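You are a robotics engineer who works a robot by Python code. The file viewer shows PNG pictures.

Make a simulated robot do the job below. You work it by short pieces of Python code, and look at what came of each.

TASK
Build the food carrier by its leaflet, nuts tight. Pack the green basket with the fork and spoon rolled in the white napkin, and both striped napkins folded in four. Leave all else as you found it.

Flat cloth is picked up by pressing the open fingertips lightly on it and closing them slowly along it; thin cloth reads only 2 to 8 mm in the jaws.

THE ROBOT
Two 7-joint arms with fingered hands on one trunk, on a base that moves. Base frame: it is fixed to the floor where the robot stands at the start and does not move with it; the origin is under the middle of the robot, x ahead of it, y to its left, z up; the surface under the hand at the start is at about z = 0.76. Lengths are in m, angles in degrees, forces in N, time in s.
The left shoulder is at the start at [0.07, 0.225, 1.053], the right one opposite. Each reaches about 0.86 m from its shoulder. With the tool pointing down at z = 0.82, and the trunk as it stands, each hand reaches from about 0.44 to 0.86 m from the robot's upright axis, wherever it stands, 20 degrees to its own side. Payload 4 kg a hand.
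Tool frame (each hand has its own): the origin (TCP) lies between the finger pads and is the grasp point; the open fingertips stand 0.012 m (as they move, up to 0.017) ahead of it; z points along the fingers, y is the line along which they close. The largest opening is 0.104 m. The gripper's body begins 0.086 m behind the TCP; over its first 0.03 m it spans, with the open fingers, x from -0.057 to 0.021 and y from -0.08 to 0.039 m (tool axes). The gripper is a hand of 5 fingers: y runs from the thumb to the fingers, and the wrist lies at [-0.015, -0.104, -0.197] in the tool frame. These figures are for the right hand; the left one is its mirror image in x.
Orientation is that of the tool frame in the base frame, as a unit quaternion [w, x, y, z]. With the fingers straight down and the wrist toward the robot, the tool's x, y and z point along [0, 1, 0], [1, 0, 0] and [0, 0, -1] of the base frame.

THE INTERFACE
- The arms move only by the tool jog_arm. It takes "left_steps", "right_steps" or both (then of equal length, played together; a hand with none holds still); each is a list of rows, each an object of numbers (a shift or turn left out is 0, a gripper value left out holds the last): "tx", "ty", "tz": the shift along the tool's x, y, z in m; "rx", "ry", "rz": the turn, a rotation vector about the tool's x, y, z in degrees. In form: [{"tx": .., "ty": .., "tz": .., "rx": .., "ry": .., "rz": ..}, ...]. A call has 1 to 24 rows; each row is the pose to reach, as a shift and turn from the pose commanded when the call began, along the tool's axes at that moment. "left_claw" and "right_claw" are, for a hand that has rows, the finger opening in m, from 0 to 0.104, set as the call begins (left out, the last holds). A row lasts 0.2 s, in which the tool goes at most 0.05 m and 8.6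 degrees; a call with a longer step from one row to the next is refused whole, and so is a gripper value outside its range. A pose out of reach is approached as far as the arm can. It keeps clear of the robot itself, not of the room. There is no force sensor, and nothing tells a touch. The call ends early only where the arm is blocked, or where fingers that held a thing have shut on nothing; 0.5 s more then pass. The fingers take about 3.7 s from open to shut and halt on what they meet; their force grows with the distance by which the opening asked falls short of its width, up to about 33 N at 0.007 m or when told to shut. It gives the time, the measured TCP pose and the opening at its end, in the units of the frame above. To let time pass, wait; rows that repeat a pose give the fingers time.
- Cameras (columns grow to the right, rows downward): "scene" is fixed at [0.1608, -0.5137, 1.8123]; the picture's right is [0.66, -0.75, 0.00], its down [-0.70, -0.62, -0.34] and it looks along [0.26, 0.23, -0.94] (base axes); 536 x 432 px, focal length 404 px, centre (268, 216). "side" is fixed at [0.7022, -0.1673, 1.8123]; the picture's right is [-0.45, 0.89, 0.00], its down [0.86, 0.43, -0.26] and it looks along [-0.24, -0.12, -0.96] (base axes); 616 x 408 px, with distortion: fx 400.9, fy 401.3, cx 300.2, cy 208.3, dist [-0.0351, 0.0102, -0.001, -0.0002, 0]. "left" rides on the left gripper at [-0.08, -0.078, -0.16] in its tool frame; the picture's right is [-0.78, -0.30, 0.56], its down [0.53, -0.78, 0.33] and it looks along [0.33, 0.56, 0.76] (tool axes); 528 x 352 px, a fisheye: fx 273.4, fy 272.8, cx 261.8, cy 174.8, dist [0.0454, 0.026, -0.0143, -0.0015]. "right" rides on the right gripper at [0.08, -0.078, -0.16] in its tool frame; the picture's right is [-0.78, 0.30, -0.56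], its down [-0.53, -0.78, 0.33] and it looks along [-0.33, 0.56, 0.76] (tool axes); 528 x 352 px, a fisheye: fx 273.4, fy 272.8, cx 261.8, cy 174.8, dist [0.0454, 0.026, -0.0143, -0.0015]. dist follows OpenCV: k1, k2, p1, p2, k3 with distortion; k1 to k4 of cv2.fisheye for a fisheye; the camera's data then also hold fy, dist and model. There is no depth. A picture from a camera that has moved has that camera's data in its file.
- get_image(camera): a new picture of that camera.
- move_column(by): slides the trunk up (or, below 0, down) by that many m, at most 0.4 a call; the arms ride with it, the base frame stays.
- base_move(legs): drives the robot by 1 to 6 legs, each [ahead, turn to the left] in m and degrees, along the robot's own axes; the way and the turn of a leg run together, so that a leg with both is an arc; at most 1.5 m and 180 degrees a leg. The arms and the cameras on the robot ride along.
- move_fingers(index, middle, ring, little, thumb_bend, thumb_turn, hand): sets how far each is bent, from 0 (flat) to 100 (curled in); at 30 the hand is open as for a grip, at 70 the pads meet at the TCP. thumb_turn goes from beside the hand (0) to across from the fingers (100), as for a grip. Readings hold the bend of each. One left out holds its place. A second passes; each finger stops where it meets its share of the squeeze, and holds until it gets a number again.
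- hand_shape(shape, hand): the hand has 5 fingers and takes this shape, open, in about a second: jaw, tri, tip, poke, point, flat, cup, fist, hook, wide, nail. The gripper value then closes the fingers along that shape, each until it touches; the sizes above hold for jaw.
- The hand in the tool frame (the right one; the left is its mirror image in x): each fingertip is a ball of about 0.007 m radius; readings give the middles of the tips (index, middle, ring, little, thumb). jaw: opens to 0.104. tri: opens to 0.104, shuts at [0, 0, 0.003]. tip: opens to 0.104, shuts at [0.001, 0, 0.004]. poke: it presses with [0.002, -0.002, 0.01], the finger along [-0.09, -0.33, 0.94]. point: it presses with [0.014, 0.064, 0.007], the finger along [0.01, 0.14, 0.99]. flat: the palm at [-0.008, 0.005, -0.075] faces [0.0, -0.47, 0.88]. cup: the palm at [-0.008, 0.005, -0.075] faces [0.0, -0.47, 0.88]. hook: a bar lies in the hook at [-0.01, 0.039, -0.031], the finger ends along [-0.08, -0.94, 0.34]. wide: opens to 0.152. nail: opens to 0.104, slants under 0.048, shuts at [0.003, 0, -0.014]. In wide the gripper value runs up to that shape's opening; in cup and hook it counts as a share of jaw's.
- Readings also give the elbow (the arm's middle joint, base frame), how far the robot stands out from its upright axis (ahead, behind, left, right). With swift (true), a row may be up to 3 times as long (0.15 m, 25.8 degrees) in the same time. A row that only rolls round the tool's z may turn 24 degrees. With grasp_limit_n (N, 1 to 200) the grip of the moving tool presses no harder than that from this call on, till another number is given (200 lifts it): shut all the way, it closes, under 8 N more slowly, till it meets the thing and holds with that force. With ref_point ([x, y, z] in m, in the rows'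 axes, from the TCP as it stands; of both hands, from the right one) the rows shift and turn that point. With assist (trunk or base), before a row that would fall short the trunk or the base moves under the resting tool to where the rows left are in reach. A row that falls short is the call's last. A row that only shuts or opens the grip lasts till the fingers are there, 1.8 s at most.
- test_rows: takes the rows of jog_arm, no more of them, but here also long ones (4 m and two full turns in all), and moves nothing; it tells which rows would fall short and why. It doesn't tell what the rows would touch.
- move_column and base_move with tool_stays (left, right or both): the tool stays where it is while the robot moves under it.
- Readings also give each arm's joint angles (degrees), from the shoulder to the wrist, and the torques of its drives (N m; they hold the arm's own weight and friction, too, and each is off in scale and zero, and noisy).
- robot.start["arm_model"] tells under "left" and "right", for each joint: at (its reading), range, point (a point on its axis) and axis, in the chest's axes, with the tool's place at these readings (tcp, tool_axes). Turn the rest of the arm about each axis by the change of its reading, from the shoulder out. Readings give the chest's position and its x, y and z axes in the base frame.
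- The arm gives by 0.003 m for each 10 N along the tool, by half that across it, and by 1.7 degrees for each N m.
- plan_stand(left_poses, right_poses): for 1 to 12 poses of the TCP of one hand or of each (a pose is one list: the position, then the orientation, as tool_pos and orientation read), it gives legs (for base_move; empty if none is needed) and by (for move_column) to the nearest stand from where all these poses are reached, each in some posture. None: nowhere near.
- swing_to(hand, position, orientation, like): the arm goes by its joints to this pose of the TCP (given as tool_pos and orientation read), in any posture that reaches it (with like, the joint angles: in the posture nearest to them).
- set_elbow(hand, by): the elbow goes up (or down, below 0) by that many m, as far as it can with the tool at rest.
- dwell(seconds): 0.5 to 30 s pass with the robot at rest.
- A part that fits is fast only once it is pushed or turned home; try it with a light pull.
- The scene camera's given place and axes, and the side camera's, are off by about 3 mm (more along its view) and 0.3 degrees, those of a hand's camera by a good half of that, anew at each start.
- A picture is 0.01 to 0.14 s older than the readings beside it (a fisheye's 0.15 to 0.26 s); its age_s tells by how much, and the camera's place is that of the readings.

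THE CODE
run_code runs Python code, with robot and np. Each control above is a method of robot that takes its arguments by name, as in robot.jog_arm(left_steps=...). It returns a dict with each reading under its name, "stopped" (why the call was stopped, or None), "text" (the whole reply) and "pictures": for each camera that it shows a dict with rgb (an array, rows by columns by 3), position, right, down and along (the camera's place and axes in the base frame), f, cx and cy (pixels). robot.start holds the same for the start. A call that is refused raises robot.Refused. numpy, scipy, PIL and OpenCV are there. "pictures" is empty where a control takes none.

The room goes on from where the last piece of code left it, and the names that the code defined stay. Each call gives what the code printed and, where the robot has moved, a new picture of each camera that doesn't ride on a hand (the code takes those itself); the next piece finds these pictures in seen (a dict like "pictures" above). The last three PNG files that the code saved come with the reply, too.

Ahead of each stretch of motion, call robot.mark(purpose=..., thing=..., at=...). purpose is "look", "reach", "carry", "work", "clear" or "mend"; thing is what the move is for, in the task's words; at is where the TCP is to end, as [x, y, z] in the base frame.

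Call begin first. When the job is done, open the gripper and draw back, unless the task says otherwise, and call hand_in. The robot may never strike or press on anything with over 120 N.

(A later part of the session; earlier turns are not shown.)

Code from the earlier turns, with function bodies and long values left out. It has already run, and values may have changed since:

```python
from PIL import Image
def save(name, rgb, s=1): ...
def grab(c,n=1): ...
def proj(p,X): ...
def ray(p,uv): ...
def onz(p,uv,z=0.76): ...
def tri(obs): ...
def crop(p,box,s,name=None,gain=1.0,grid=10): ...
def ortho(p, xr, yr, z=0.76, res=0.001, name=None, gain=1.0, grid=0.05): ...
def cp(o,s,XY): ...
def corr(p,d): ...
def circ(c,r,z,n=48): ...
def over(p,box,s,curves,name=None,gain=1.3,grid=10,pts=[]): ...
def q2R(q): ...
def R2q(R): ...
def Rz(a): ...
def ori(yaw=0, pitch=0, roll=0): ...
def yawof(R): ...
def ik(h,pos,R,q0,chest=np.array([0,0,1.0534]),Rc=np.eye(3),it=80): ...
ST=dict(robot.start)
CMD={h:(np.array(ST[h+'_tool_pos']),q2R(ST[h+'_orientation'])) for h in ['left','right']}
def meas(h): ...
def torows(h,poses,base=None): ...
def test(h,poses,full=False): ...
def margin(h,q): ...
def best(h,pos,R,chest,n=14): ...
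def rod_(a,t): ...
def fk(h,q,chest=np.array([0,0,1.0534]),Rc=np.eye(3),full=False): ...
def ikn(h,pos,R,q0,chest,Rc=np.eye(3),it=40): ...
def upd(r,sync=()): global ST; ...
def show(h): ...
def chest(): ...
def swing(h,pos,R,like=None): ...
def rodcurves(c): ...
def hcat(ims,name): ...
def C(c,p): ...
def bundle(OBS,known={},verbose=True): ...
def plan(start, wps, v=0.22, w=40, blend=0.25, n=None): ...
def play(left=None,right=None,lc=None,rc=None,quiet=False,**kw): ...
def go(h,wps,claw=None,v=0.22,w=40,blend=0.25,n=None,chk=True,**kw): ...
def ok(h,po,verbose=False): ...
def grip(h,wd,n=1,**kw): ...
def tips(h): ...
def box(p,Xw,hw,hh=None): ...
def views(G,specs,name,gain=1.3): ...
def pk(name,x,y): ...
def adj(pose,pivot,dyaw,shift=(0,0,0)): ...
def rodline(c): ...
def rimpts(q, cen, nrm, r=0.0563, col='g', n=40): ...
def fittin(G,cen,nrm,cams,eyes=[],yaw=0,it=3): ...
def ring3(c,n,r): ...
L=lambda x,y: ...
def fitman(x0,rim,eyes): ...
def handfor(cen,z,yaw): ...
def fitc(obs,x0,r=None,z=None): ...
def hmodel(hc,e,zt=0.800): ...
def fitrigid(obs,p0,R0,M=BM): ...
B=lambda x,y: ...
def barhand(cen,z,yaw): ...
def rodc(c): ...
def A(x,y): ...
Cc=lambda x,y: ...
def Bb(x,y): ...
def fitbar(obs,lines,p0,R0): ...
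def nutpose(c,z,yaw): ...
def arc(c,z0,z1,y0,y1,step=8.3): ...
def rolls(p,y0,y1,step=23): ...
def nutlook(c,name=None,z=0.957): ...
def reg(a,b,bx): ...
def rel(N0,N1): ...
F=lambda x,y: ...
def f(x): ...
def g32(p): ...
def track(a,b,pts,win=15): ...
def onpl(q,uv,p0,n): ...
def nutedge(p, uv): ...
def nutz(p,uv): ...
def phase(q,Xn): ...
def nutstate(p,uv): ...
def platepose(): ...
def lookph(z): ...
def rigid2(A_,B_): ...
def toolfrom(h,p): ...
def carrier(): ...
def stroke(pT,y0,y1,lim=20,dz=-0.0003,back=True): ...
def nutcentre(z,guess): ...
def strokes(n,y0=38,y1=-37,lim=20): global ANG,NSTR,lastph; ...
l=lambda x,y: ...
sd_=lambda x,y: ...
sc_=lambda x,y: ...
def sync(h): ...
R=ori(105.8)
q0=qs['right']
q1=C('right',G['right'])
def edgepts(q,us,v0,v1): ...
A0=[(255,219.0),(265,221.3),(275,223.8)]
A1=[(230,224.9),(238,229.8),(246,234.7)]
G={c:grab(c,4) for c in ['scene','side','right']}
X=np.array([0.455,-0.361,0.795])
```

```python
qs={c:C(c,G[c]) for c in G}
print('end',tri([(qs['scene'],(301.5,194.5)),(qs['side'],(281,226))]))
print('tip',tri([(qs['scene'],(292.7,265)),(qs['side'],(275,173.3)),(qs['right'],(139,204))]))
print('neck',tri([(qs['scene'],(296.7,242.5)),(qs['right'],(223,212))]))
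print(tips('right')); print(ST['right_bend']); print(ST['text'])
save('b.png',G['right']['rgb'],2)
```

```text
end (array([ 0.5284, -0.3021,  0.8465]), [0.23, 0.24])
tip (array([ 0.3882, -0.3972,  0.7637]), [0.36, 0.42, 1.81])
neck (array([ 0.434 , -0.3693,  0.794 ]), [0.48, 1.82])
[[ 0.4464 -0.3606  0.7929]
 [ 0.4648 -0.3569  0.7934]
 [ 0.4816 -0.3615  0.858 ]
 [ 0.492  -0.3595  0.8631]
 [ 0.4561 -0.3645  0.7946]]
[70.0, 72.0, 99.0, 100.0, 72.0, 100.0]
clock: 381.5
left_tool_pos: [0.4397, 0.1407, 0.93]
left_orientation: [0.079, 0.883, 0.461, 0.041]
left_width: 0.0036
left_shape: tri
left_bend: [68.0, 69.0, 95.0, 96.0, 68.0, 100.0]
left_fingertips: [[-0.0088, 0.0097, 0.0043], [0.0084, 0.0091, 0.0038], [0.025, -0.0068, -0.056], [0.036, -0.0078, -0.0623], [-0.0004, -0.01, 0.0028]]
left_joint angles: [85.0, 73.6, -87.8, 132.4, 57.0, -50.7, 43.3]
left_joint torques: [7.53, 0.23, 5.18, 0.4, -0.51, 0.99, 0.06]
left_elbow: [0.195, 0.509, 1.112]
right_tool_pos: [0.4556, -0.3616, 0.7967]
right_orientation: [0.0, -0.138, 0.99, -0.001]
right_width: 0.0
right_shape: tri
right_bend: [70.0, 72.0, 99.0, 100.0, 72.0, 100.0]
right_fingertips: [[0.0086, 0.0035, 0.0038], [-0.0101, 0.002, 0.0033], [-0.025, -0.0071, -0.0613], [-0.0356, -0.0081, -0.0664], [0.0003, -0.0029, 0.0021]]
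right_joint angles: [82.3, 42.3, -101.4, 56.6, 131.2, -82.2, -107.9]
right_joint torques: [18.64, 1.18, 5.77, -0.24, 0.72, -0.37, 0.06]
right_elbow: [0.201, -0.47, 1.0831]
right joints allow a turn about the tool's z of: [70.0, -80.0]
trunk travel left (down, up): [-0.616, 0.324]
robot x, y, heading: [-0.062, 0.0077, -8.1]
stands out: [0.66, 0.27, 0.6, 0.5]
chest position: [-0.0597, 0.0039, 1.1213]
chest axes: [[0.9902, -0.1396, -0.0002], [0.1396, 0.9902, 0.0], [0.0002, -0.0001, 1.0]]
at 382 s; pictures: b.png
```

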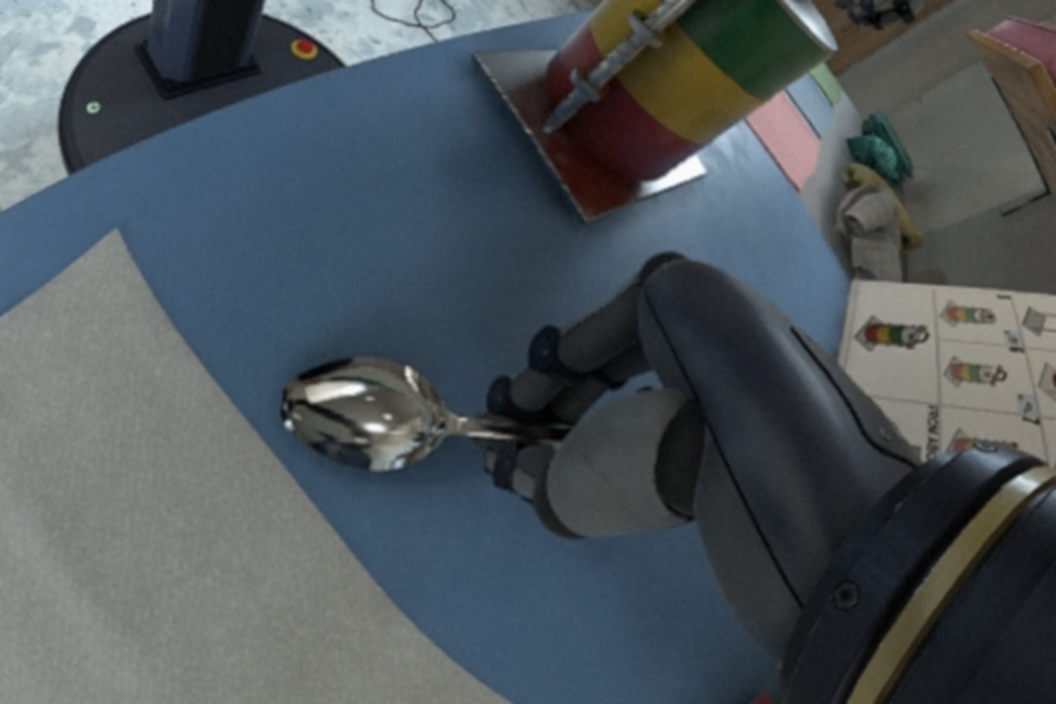

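```python
pt,Rt=meas('right')
def ontoolx(q,uv,x,pt,Rt):
    o,d=q['position'],ray(q,uv)
    if isinstance(d,tuple): o,d=d
    o=Rt.T@(np.array(o)-pt); d=Rt.T@np.array(d); t=(x-o[0])/d[0]; return o+t*d
pt1=np.array([0.4561,-0.3614,0.7947]); Rt1=ori(105.9)
for nm,uv,x in [('itip',(250,199),0.0092),('idip',(260,185),0.0092),('ipip',(282,163),0.0092),('ttip',(241,246),0),('tip',(250,255),0),('tmcp',(280,262),0)]:
    print(nm,np.round(ontoolx(q1,uv,x,pt1,Rt1)*1e3,1))
Ft=np.array([[0.0092,0.0175,0.0043],[-0.0089,0.018,0.0038],[-0.0004,-0.0191,0.0029]])
print(proj(q1,pt1+Ft@Rt1.T))
im=over(q1,(220,130,340,290),6,[],gain=2.2,pts=list(pt1+Ft@Rt1.T)); Image.fromarray(im).save('a.png')
# left hand from fixed cameras (side-on view)
views(G,[('scene',meas('left')[0]+[0,0,0.04],40,8,[],list(tips('left'))),('side',meas('left')[0]+[0,0,0.04],40,8,[],list(tips('left')))],'b.png',gain=1.8)
```

```text
itip [ 9.2 18.6  2.8]
idip [ 9.2 28.5 -5.2]
ipip [  9.2  39.4 -27.1]
ttip [  0.  -14.7   8.9]
tip [  0.  -23.7  -8.8]
tmcp [  0.  -31.7 -44. ]
[[248.4355 200.7681]
 [267.8201 211.8814]
 [243.6701 250.8625]]
b.png [('scene', (106, 52, 186, 132), 8, 0), ('side', (444, 228, 524, 308), 8, 644)]
at 382 s; pictures: a.png, b.png
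```

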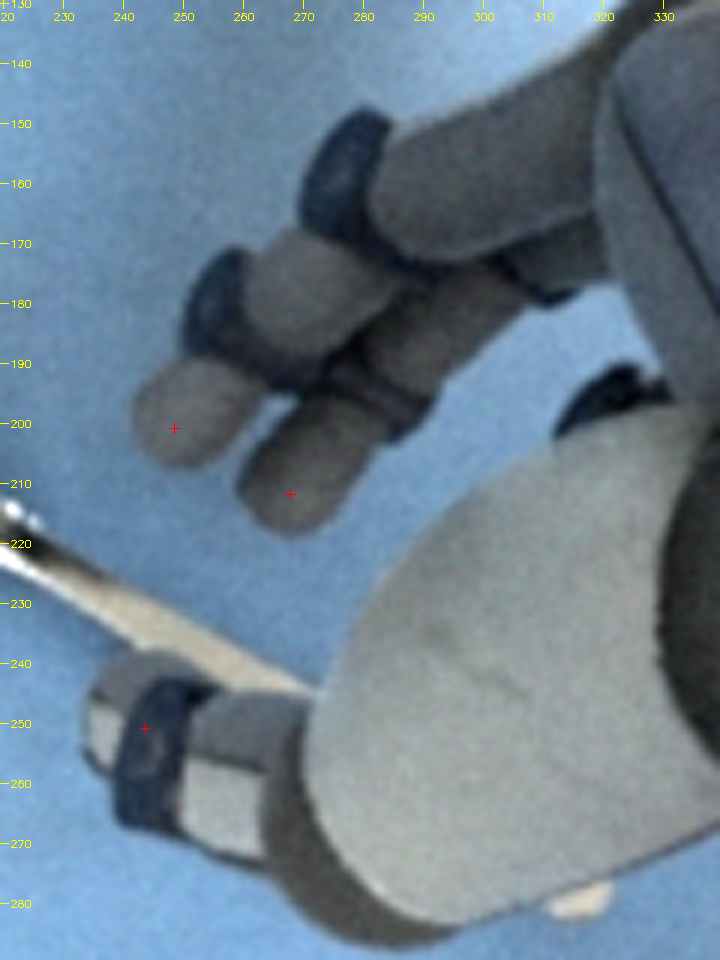

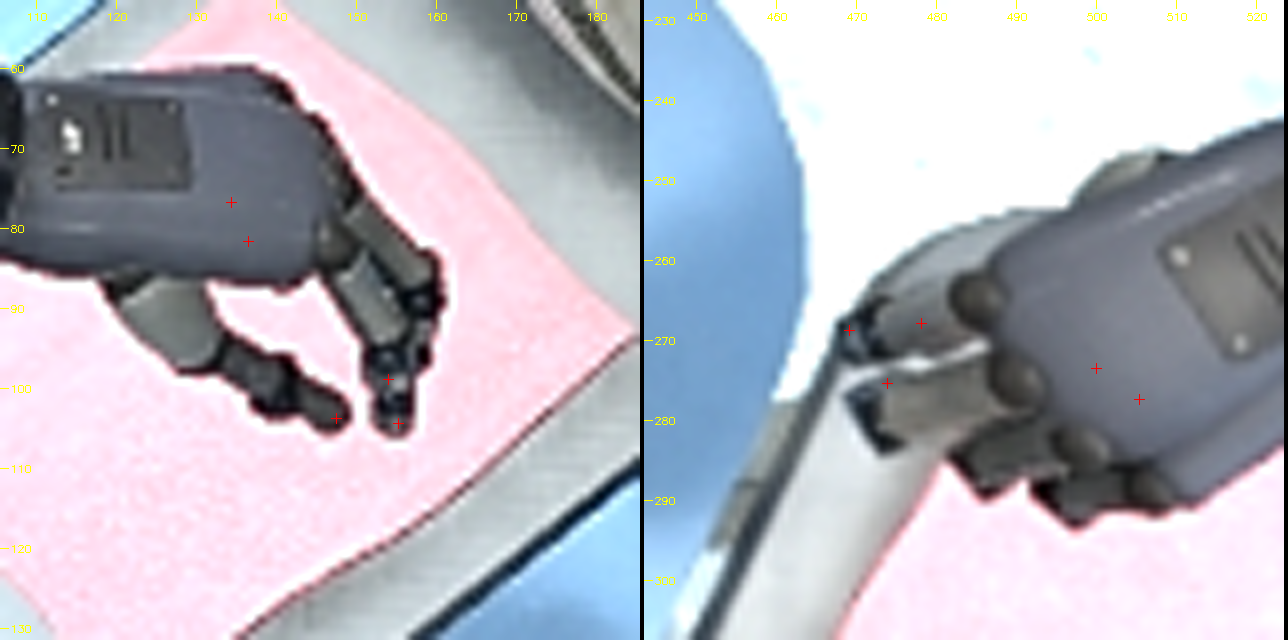

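```python
robot.mark(purpose='mend',thing='spoon',at=[0.4555,-0.3603,0.773])
go('right',[([0.4555,-0.3603,0.773],R,0.04)])
grip('right',0.03,n=2,grasp_limit_n=5)
print(tips('right')[[0,1,4]])
G={c:grab(c,5) for c in ['scene','side','right']}
X=np.array([0.455,-0.361,0.775])
views(G,[('right',X,120,3),('scene',X,45,6),('side',X,50,6)],'a.png',gain=1.6)
```

```text
right t=383.0 [ 0.4557 -0.3611  0.7732] yaw 105.9 z [-0.002 -0.    -1.   ] err mm [ 0.2 -0.8  0.2] deg [-0.   0.1  0.1] w 0.0 q [81, 41, -103, 54, 132, -81, -110] stop None
right t=384.6 [ 0.4558 -0.3613  0.7729] yaw 105.9 z [ 0.    -0.002 -1.   ] err mm [ 0.3 -1.  -0.1] deg [-0.1 -0.   0.1] w 0.0312 q [81, 41, -103, 54, 132, -81, -110] stop None
[[ 0.4404 -0.3424  0.7693]
 [ 0.4592 -0.3373  0.7683]
 [ 0.4621 -0.3839  0.7709]]
a.png [('right', (135, 104, 375, 344), 3, 0), ('scene', (254, 192, 344, 282), 6, 724), ('side', (225, 149, 325, 249), 6, 1268)]
at 385 s; pictures: scene, side, a.png
```

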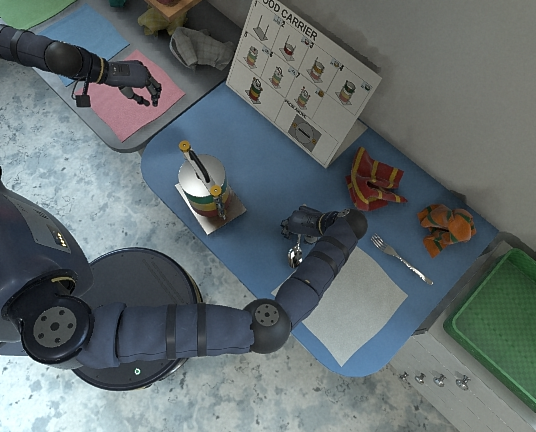

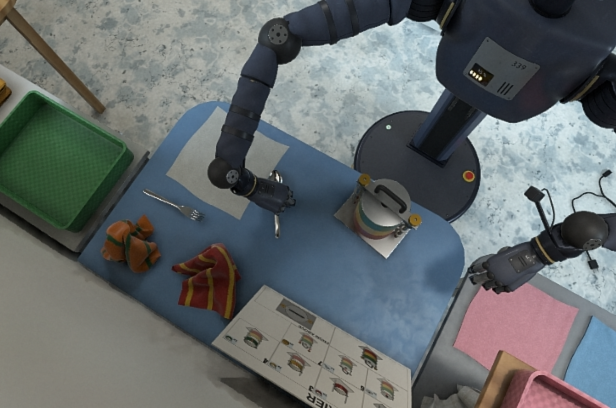

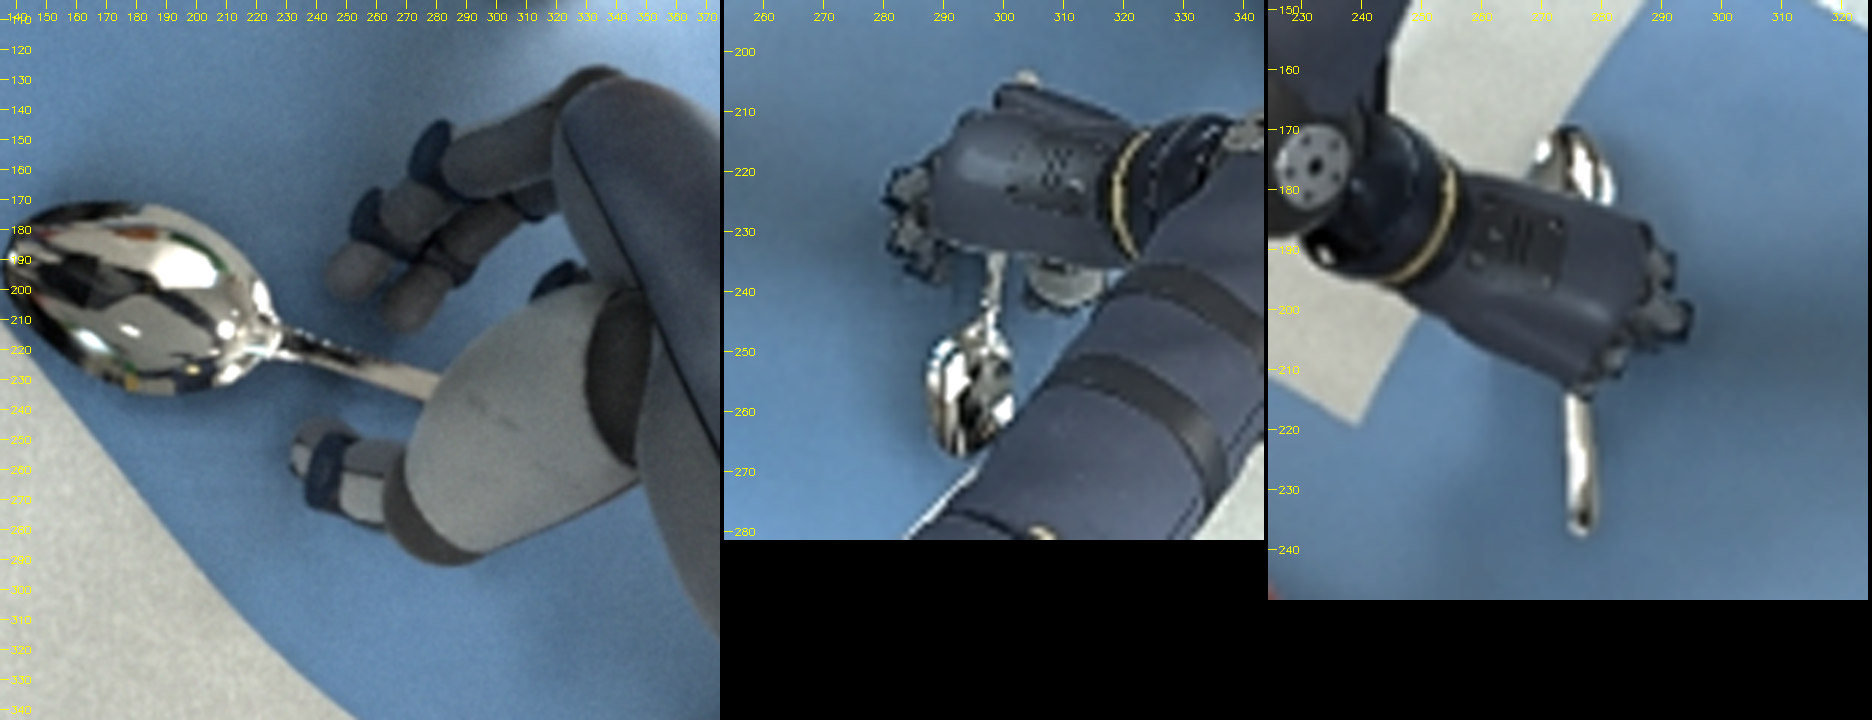

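```python
qs={c:C(c,G[c]) for c in G}
E_=tri([(qs['scene'],(304.2,203.3)),(qs['side'],(276.7,237.6))]); print('end',E_)
T_=tri([(qs['scene'],(294,267.6)),(qs['side'],(274.2,169.5)),(qs['right'],(135.5,189))]); print('tip',T_)
print('neck',tri([(qs['scene'],(298.3,245)),(qs['right'],(226,216))]))
T_=T_[0];E_=E_[0]; d=(E_-T_)[:2]; L=np.linalg.norm(d); d/=L; n=np.array([-d[1],d[0]]); print(L,np.degrees(np.arctan2(d[1],d[0])))
q=qs['right']; im=q['rgb'].astype(float)
def onplane(q,uv,P0,n3):
    o=q['position']; r=ray(q,uv); return o+r*((P0-o)@n3)/(r@n3)
for u in [260,266,272,276]:
    col=im[212:245,u]; print(u,np.round(col[:,0]-col[:,2]).astype(int).tolist())
for uv in [(235,220),(250,224.5),(262,228),(275,231.7)]:
    P=onplane(q,uv,T_,np.r_[n,0]); print(uv,P,(P-T_)[:2]@d)
```

```text
end (array([ 0.5455, -0.3081,  0.763 ]), [0.43, 0.45])
tip (array([ 0.3826, -0.4032,  0.7738]), [0.72, 0.78, 0.49])
neck (array([ 0.4353, -0.3749,  0.7803]), [0.42, 1.75])
0.18861547560836586 30.273439947907654
260 [-18, -18, -18, -19, -19, -19, -20, -20, -20, -17, -11, -5, 2, 4, 6, 8, 7, 8, 7, 0, -9, -17, -23, -26, -28, -28, -28, -30, -31, -31, -33, -32, -32]
266 [-7, -8, -11, -16, -19, -20, -22, -23, -23, -24, -24, -20, -11, -1, 6, 8, 9, 8, 10, 10, 7, 1, -8, -18, -25, -27, -27, -28, -29, -30, -31, -32, -33]
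272 [-4, -7, -9, -15, -20, -23, -26, -25, -25, -26, -24, -25, -22, -14, -5, 4, 9, 10, 10, 11, 10, 10, 8, 4, -4, -15, -23, -27, -28, -29, -28, -29, -28]
276 [-12, -16, -19, -23, -26, -26, -25, -26, -26, -25, -25, -26, -27, -23, -17, -6, 4, 8, 10, 10, 10, 10, 10, 8, 4, -2, -8, -10, -10, -10, -9, -9, -9]
(235, 220) [ 0.4425 -0.3682  0.7724] 0.06938555587510986
(250, 224.5) [ 0.4533 -0.3619  0.7719] 0.08186259511529459
(262, 228) [ 0.4624 -0.3566  0.7716] 0.09240355184948668
(275, 231.7) [ 0.4728 -0.3505  0.7712] 0.10448692374481126
at 385 s; pictures: none, as the robot has not moved
```

```python
R=ori(120.3,5)
g=T_[:2]+d*0.117+n*0.0012
robot.mark(purpose='reach',thing='spoon',at=[g[0],g[1],0.7745])
go('right',[([g[0],g[1],0.7748],R,0.06)],w=25,claw=0.02)
print(tips('right')[[0,1,4]]); print((tips('right')[[0,1,4],:2]-T_[:2])@n)
grip('right',0.0,n=1,grasp_limit_n=5)
print(tips('right')[[0,1,4]]); print(ST['right_fingertips'])
G={c:grab(c,3) for c in ['right']}
views(G,[('right',np.r_[g,0.772]-0.03*np.r_[d,0],130,4)],'a.png',gain=1.6)
```

```text
right t=386.2 [ 0.4832 -0.3451  0.7751] yaw 120.3 z [-0.043  0.073 -0.996] err mm [ 0.2 -1.9  0.3] deg [-0.1 -0.1 -0. ] w 0.019 q [77, 22, -101, 20, 132, -101, -131] stop None
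[[ 0.4662 -0.3349  0.7723]
 [ 0.4824 -0.3255  0.7722]
 [ 0.4921 -0.3601  0.7698]]
[ 0.0169  0.0168 -0.0179]
right t=387.7 [ 0.4835 -0.344   0.7756] yaw 120.3 z [-0.042  0.071 -0.997] err mm [ 0.5 -0.8  0.8] deg [-0.2 -0.1 -0. ] w 0.0021 q [77, 22, -101, 21, 132, -101, -131] stop None
[[ 0.472  -0.3414  0.7724]
 [ 0.4871 -0.333   0.7721]
 [ 0.4898 -0.3535  0.7711]]
[[0.0086, 0.0077, 0.0039], [-0.0087, 0.0074, 0.0041], [-0.025, -0.0082, -0.0599], [-0.0362, -0.0081, -0.0656], [-0.0006, -0.0117, 0.0035]]
a.png [('right', (86, 76, 346, 336), 4, 0)]
at 388 s; pictures: scene, side, a.png
```

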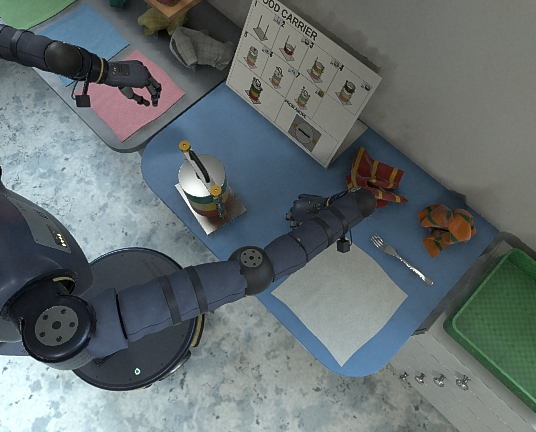

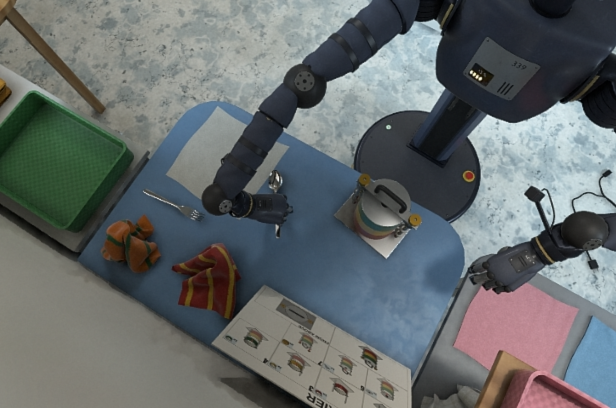

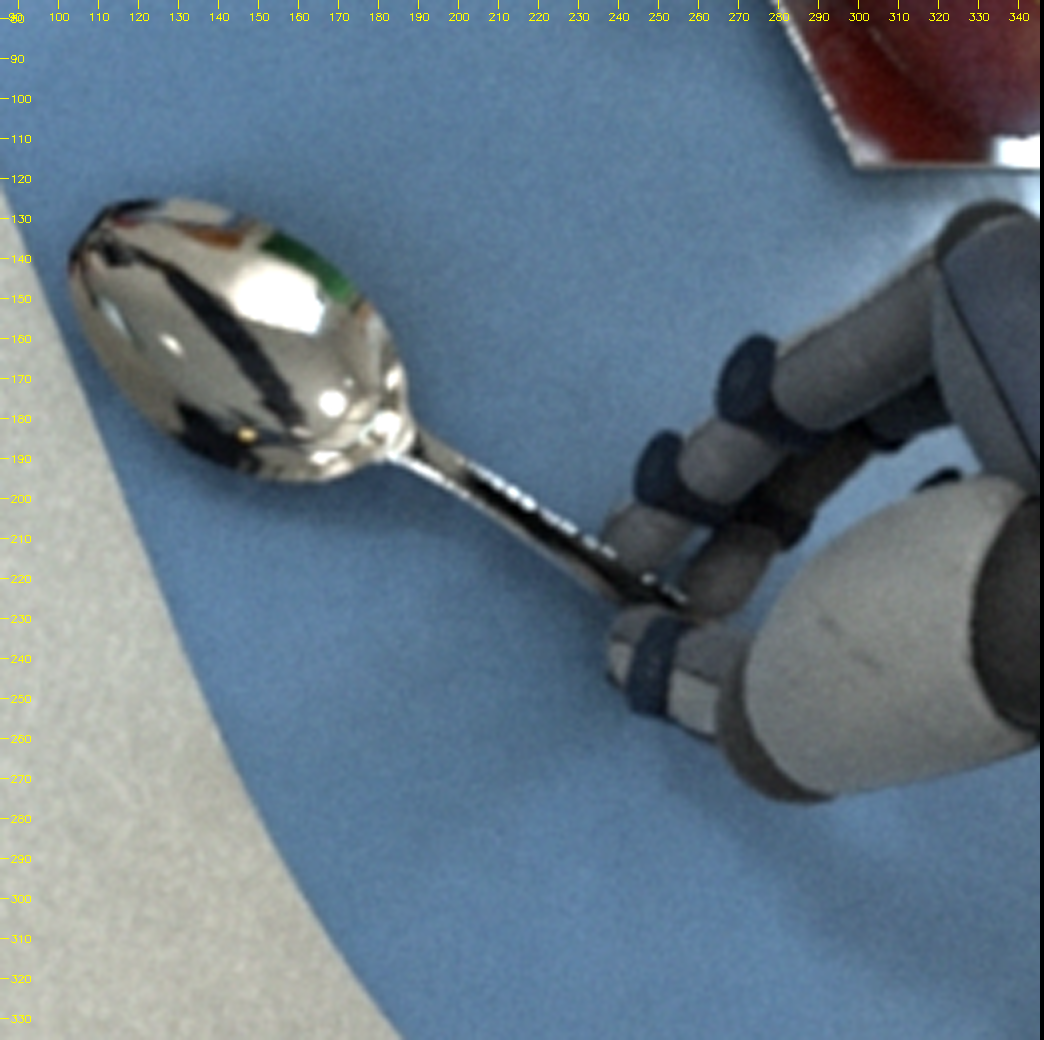

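```python
robot.mark(purpose='carry',thing='spoon',at=[0.45,-0.55,0.78])
p,R=CMD['right']
go('right',[(p+[0,0,0.03],R,0.04)])
print(ST['right_fingertips'])
G={c:grab(c,4) for c in ['scene','side','right']}
X=p+[0,0,0.03]
views(G,[('right',X-0.03*np.r_[d,0],130,3),('scene',X,45,6),('side',X,50,6)],'a.png',gain=1.6)
```

```text
right t=389.2 [ 0.4833 -0.3443  0.805 ] yaw 120.4 z [-0.044  0.071 -0.997] err mm [ 0.3 -1.1  0.2] deg [-0.2 -0.   0.1] w 0.0023 q [80, 26, -100, 28, 132, -101, -126] stop None
[[0.0087, 0.003, 0.0022], [-0.0092, 0.0058, 0.0023], [-0.0253, -0.0051, -0.0634], [-0.036, -0.0071, -0.069], [-0.0001, -0.0066, 0.0014]]
a.png [('right', (89, 74, 349, 334), 3, 0), ('scene', (256, 177, 346, 267), 6, 784), ('side', (225, 157, 325, 257), 6, 1328)]
at 389 s; pictures: scene, side, a.png
```

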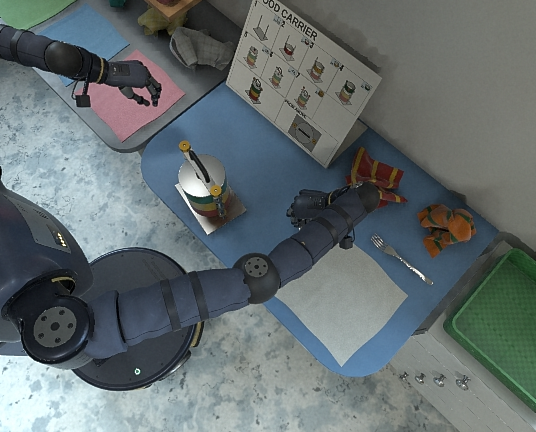

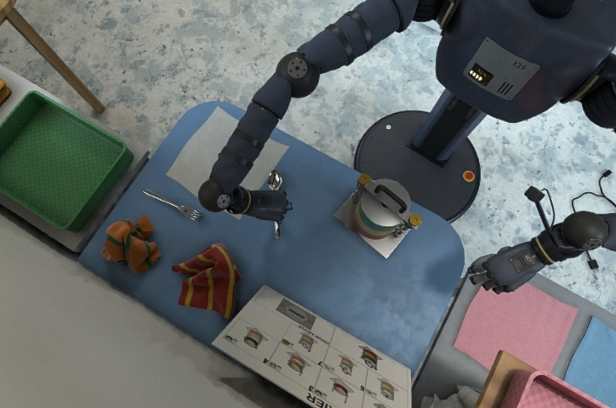

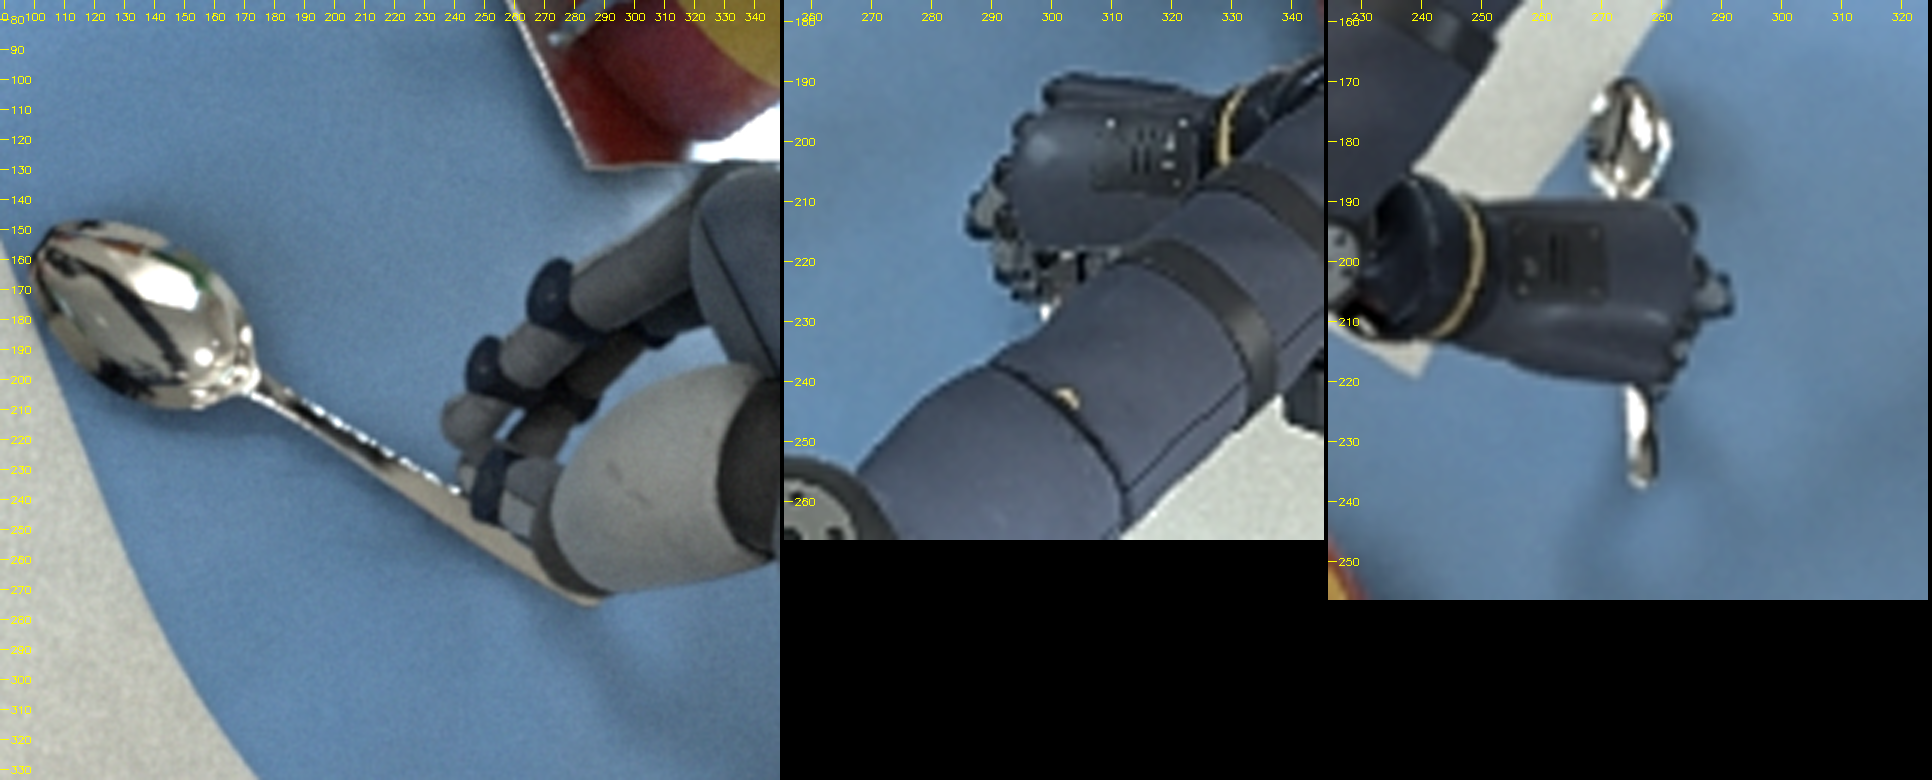

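```python
G={c:grab(c,10) for c in ['scene','side','right']}
q=C('right',G['right'])
cur=[np.array([np.r_[T_[:2]+d*s,z] for s in np.linspace(0,0.19,20)]) for z in (0.762,0.772,0.782)]
a=over(q,(150,180,300,290),8,[],gain=1.6); Image.fromarray(a).save('a.png')
a=over(q,(90,135,300,290),6,cur,gain=1.6); Image.fromarray(a).save('b.png')
```

```text
at 389 s; pictures: a.png, b.png
```

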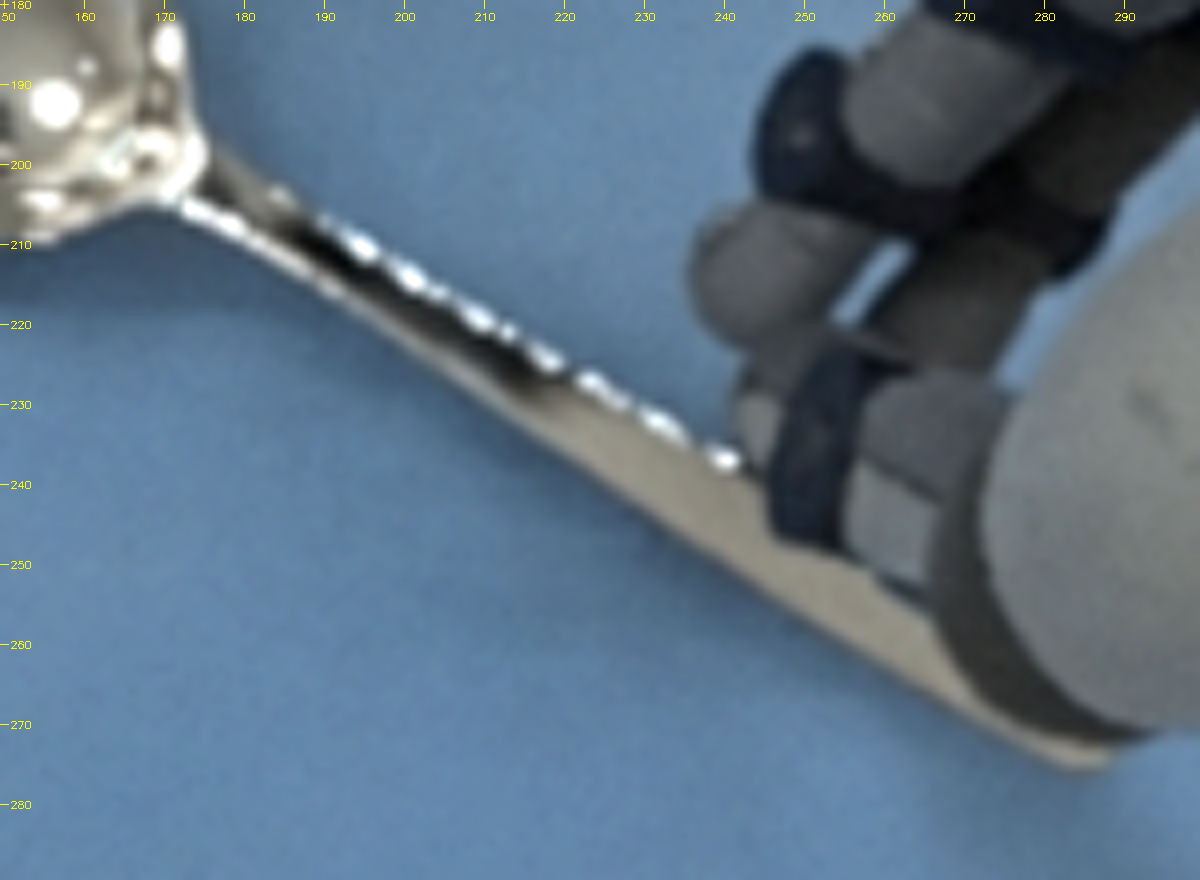

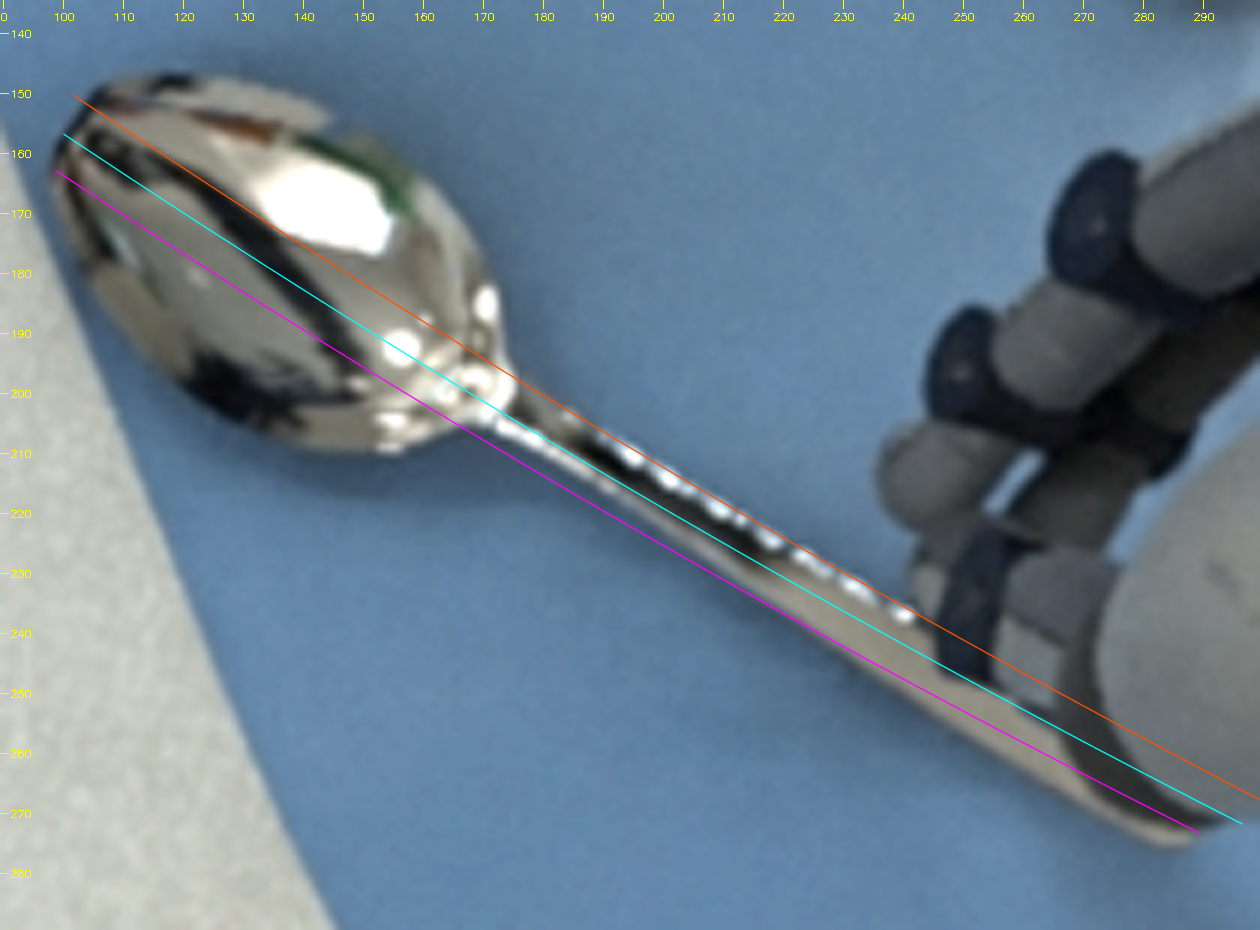

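```python
R=ori(120.3,3)
g=T_[:2]+d*0.112+n*0.0012
robot.mark(purpose='mend',thing='spoon',at=[g[0],g[1],0.7712])
go('right',[([g[0],g[1],0.790],R,0.03),([g[0],g[1],0.7712],R,0.04)],w=25,claw=0.02)
print(tips('right')[[0,1,4]]); print((tips('right')[[0,1,4],:2]-T_[:2])@n)
Gb=grab('right',3)
grip('right',0.0,n=1,grasp_limit_n=7)
print(tips('right')[[0,1,4]]); print(ST['right_fingertips'])
G={c:grab(c,4) for c in ['right']}
hcat([over(C('right',x),(100,115,310,270),4,[],gain=1.7) for x in (Gb,G['right'])],'a.png')
```

```text
right t=391.0 [ 0.479  -0.347   0.7728] yaw 120.3 z [-0.028  0.044 -0.999] err mm [ 0.3 -1.3  1.6] deg [-0.1  0.1 -0. ] w 0.0208 q [78, 26, -99, 29, 129, -98, -128] stop None
[[ 0.4641 -0.3361  0.7692]
 [ 0.4784 -0.3276  0.7704]
 [ 0.4879 -0.3622  0.769 ]]
[ 0.0169  0.017  -0.0177]
right t=392.7 [ 0.4789 -0.347   0.7712] yaw 120.3 z [-0.032  0.043 -0.999] err mm [ 0.2 -1.3  0. ] deg [-0.1  0.3 -0. ] w 0.0016 q [77, 26, -99, 29, 129, -98, -128] stop None
[[ 0.4695 -0.3463  0.7688]
 [ 0.4849 -0.3383  0.7691]
 [ 0.4803 -0.3507  0.7694]]
[[0.0078, 0.0052, 0.0027], [-0.0096, 0.0044, 0.0023], [-0.0249, -0.0078, -0.0613], [-0.034, -0.0084, -0.0677], [0.0007, -0.004, 0.0016]]
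at 393 s; pictures: scene, side, a.png
```

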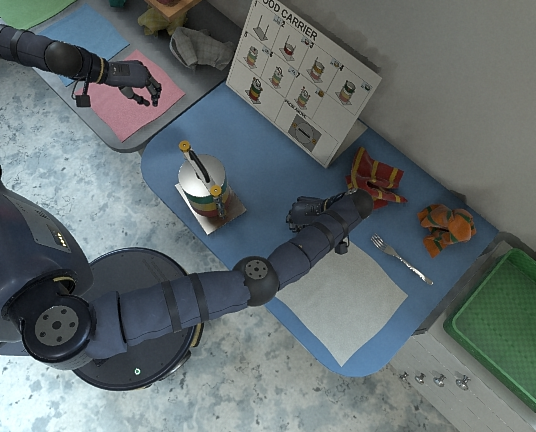

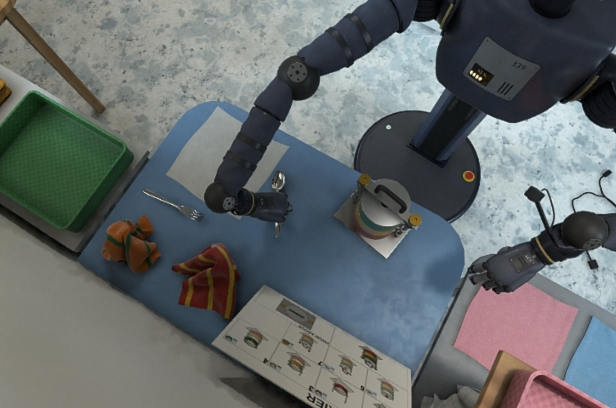

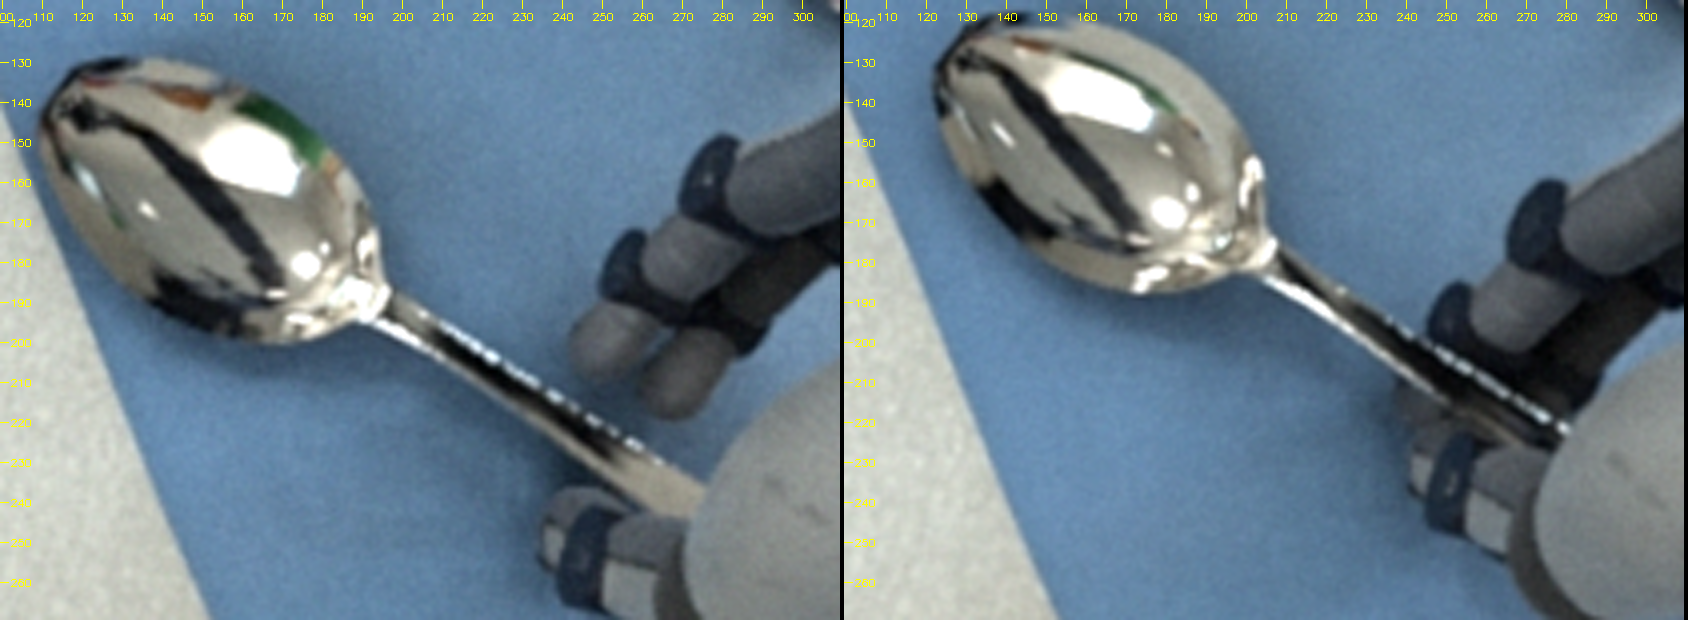

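```python
print('try1 end',tri([(qs['scene'],(323.3,216.2)),(qs['side'],(256.5,228.5))]),'tip',tri([(qs['scene'],(281.7,267.3)),(qs['side'],(286.2,168.3))]))
robot.mark(purpose='mend',thing='spoon',at=[0.462,-0.356,0.80])
grip('right',0.028,n=1,grasp_limit_n=7)
g=T_[:2]+d*0.092+n*0.0012; R=ori(120.3,4)
go('right',[(CMD['right'][0]+[0,0,0.018],CMD['right'][1],0.08),([g[0],g[1],0.795],R,0.08)])
upd(robot.hand_shape(shape='nail',hand='right'))
print(ST['right_fingertips'],ST['right_width'])
G={c:grab(c,5) for c in ['scene','side','right']}
X=np.r_[g,0.772]
views(G,[('right',X,130,3),('scene',X,45,6),('side',X,50,6)],'a.png',gain=1.6)
```

```text
try1 end (array([ 0.5491, -0.3701,  0.7633]), [0.52, 0.54]) tip (array([ 0.3628, -0.377 ,  0.7677]), [1.04, 0.98])
right t=394.2 [ 0.4789 -0.3467  0.7726] yaw 120.3 z [-0.03   0.044 -0.999] err mm [ 0.2 -1.   1.4] deg [-0.1  0.2 -0. ] w 0.0354 q [78, 26, -99, 29, 129, -98, -128] stop None
right t=395.8 [ 0.4624 -0.357   0.7953] yaw 120.4 z [-0.034  0.055 -0.998] err mm [ 1.  -1.2  0.3] deg [-0.3 -0.1  0.1] w 0.0294 q [81, 32, -102, 40, 132, -96, -124] stop None
[[0.0009, 0.0544, 0.0035], [-0.0083, -0.003, -0.0453], [-0.0247, -0.0063, -0.0548], [-0.0375, -0.009, -0.0619], [0.0002, -0.0594, 0.002]] 0.0946
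a.png [('right', (107, 92, 367, 352), 3, 0), ('scene', (254, 190, 344, 280), 6, 784), ('side', (226, 152, 326, 252), 6, 1328)]
at 397 s; pictures: scene, side, a.png
```

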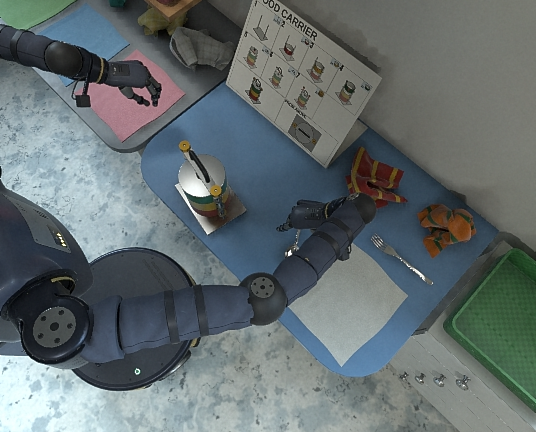

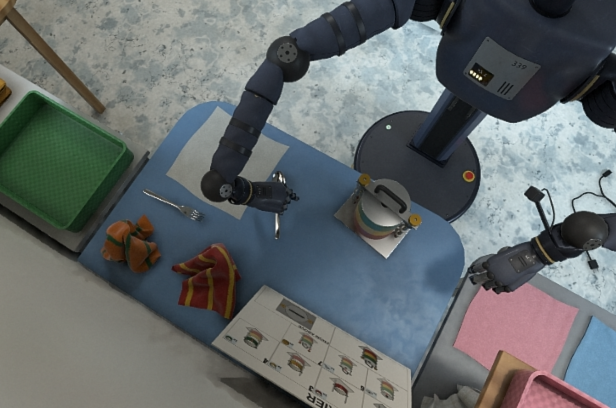

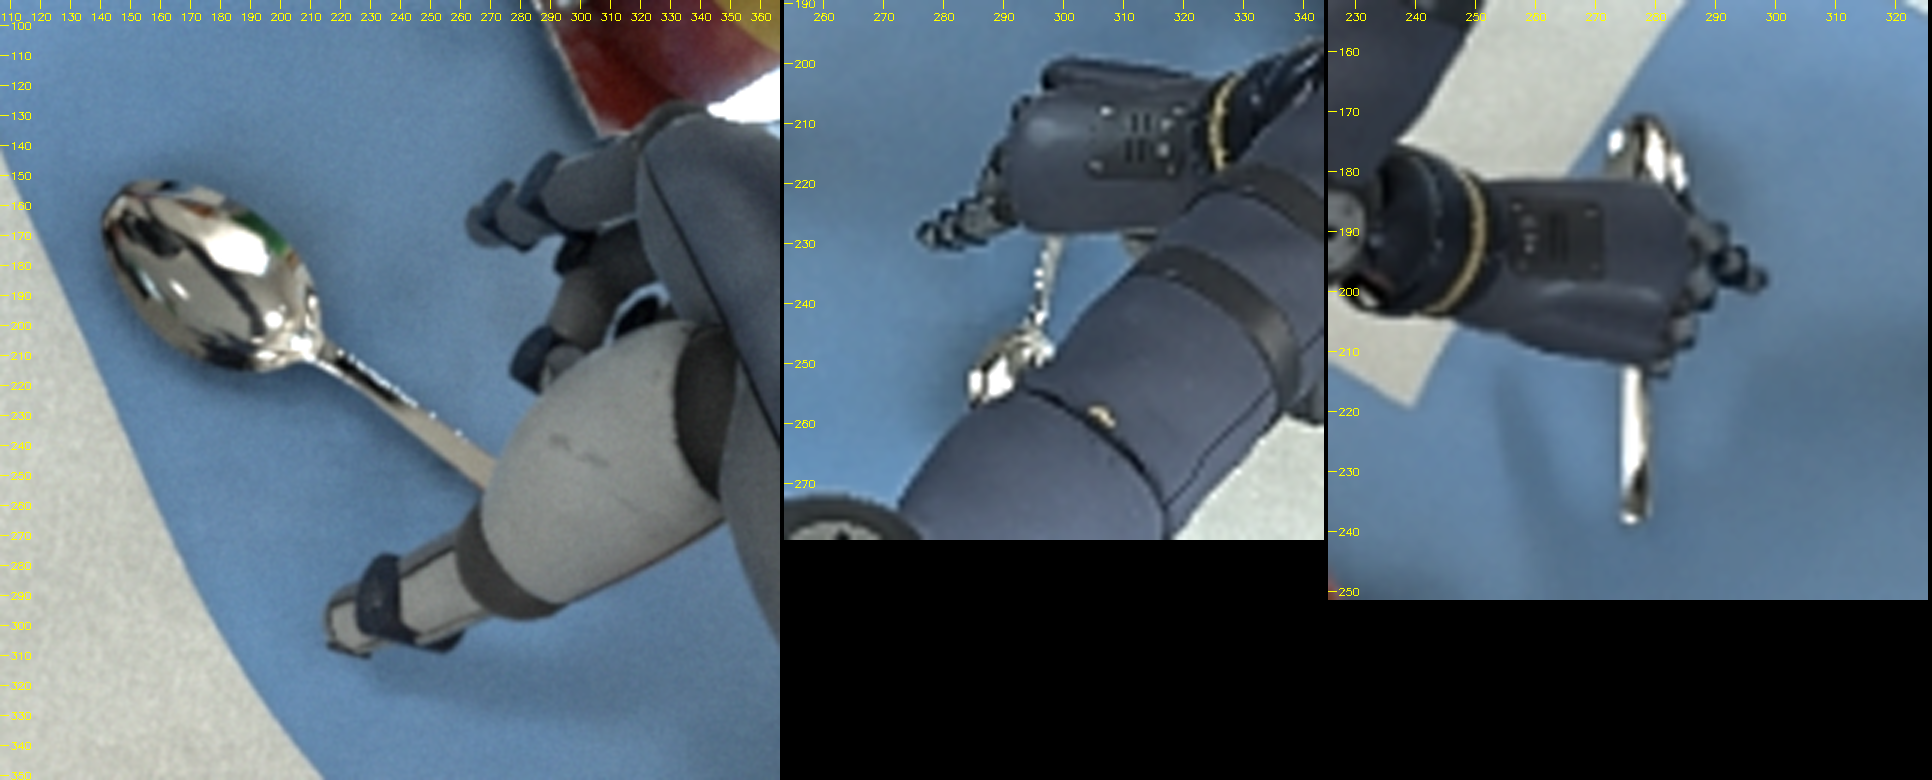

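```python
qs={c:C(c,G[c]) for c in G}
T_=tri([(qs['side'],(278.3,170.3)),(qs['right'],(141,159.5))]); print(T_); T_=T_[0]
E_=onz(qs['side'],(276.5,238.6),0.763); print(E_)
d=(E_-T_)[:2]; L=np.linalg.norm(d); d/=L; n=np.array([-d[1],d[0]]); ang=np.degrees(np.arctan2(d[1],d[0])); print(L,ang)
for uv in [(215,210),(230,221.3),(250,236),(268,249.5)]:
    P=onplane(qs['right'],uv,T_,np.r_[n,0]); print(uv,P,(P-T_)[:2]@d)
R=ori(90+ang,4)
g=T_[:2]+d*0.091+n*0.0
robot.mark(purpose='reach',thing='spoon',at=[g[0],g[1],0.763])
go('right',[([g[0],g[1],0.79],R)],claw=0.02,n=14,grasp_limit_n=20)
t=tips('right')[[0,4]]; print(t,(t[:,:2]-T_[:2])@n,(t[:,:2]-T_[:2])@d,ST['right_fingertips'])
Gb=grab('right',5)
Image.fromarray(over(C('right',Gb),(130,135,310,290),6,[],gain=1.9,pts=list(t))).save('a.png')
```

```text
(array([ 0.3773, -0.3914,  0.7684]), [0.23, 0.85])
[ 0.5488 -0.3084  0.763 ]
0.19052465531110593 25.839682047652893
(215, 210) [ 0.4381 -0.362   0.7718] 0.06753194508415733
(230, 221.3) [ 0.4518 -0.3553  0.7706] 0.08277580990467606
(250, 236) [ 0.4711 -0.346   0.769 ] 0.10416609620492986
(268, 249.5) [ 0.4903 -0.3367  0.7667] 0.12550303058769258
right t=399.7 [ 0.4596 -0.3528  0.7904] yaw 116.2 z [-0.028  0.059 -0.998] err mm [ 0.4 -1.   0.4] deg [-0.2 -0.2  0.3] w 0.0205 q [80, 35, -101, 45, 133, -92, -120] stop None
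[[ 0.4488 -0.3389  0.8055]
 [ 0.4656 -0.3707  0.8038]] [ 0.0161 -0.0198] [0.0872 0.0885] [[0.0036, 0.0182, -0.0139], [-0.0091, -0.0036, -0.0471], [-0.0247, -0.0063, -0.0548], [-0.037, -0.008, -0.062], [0.0025, -0.0178, -0.0146]]
at 400 s; pictures: scene, side, a.png
```

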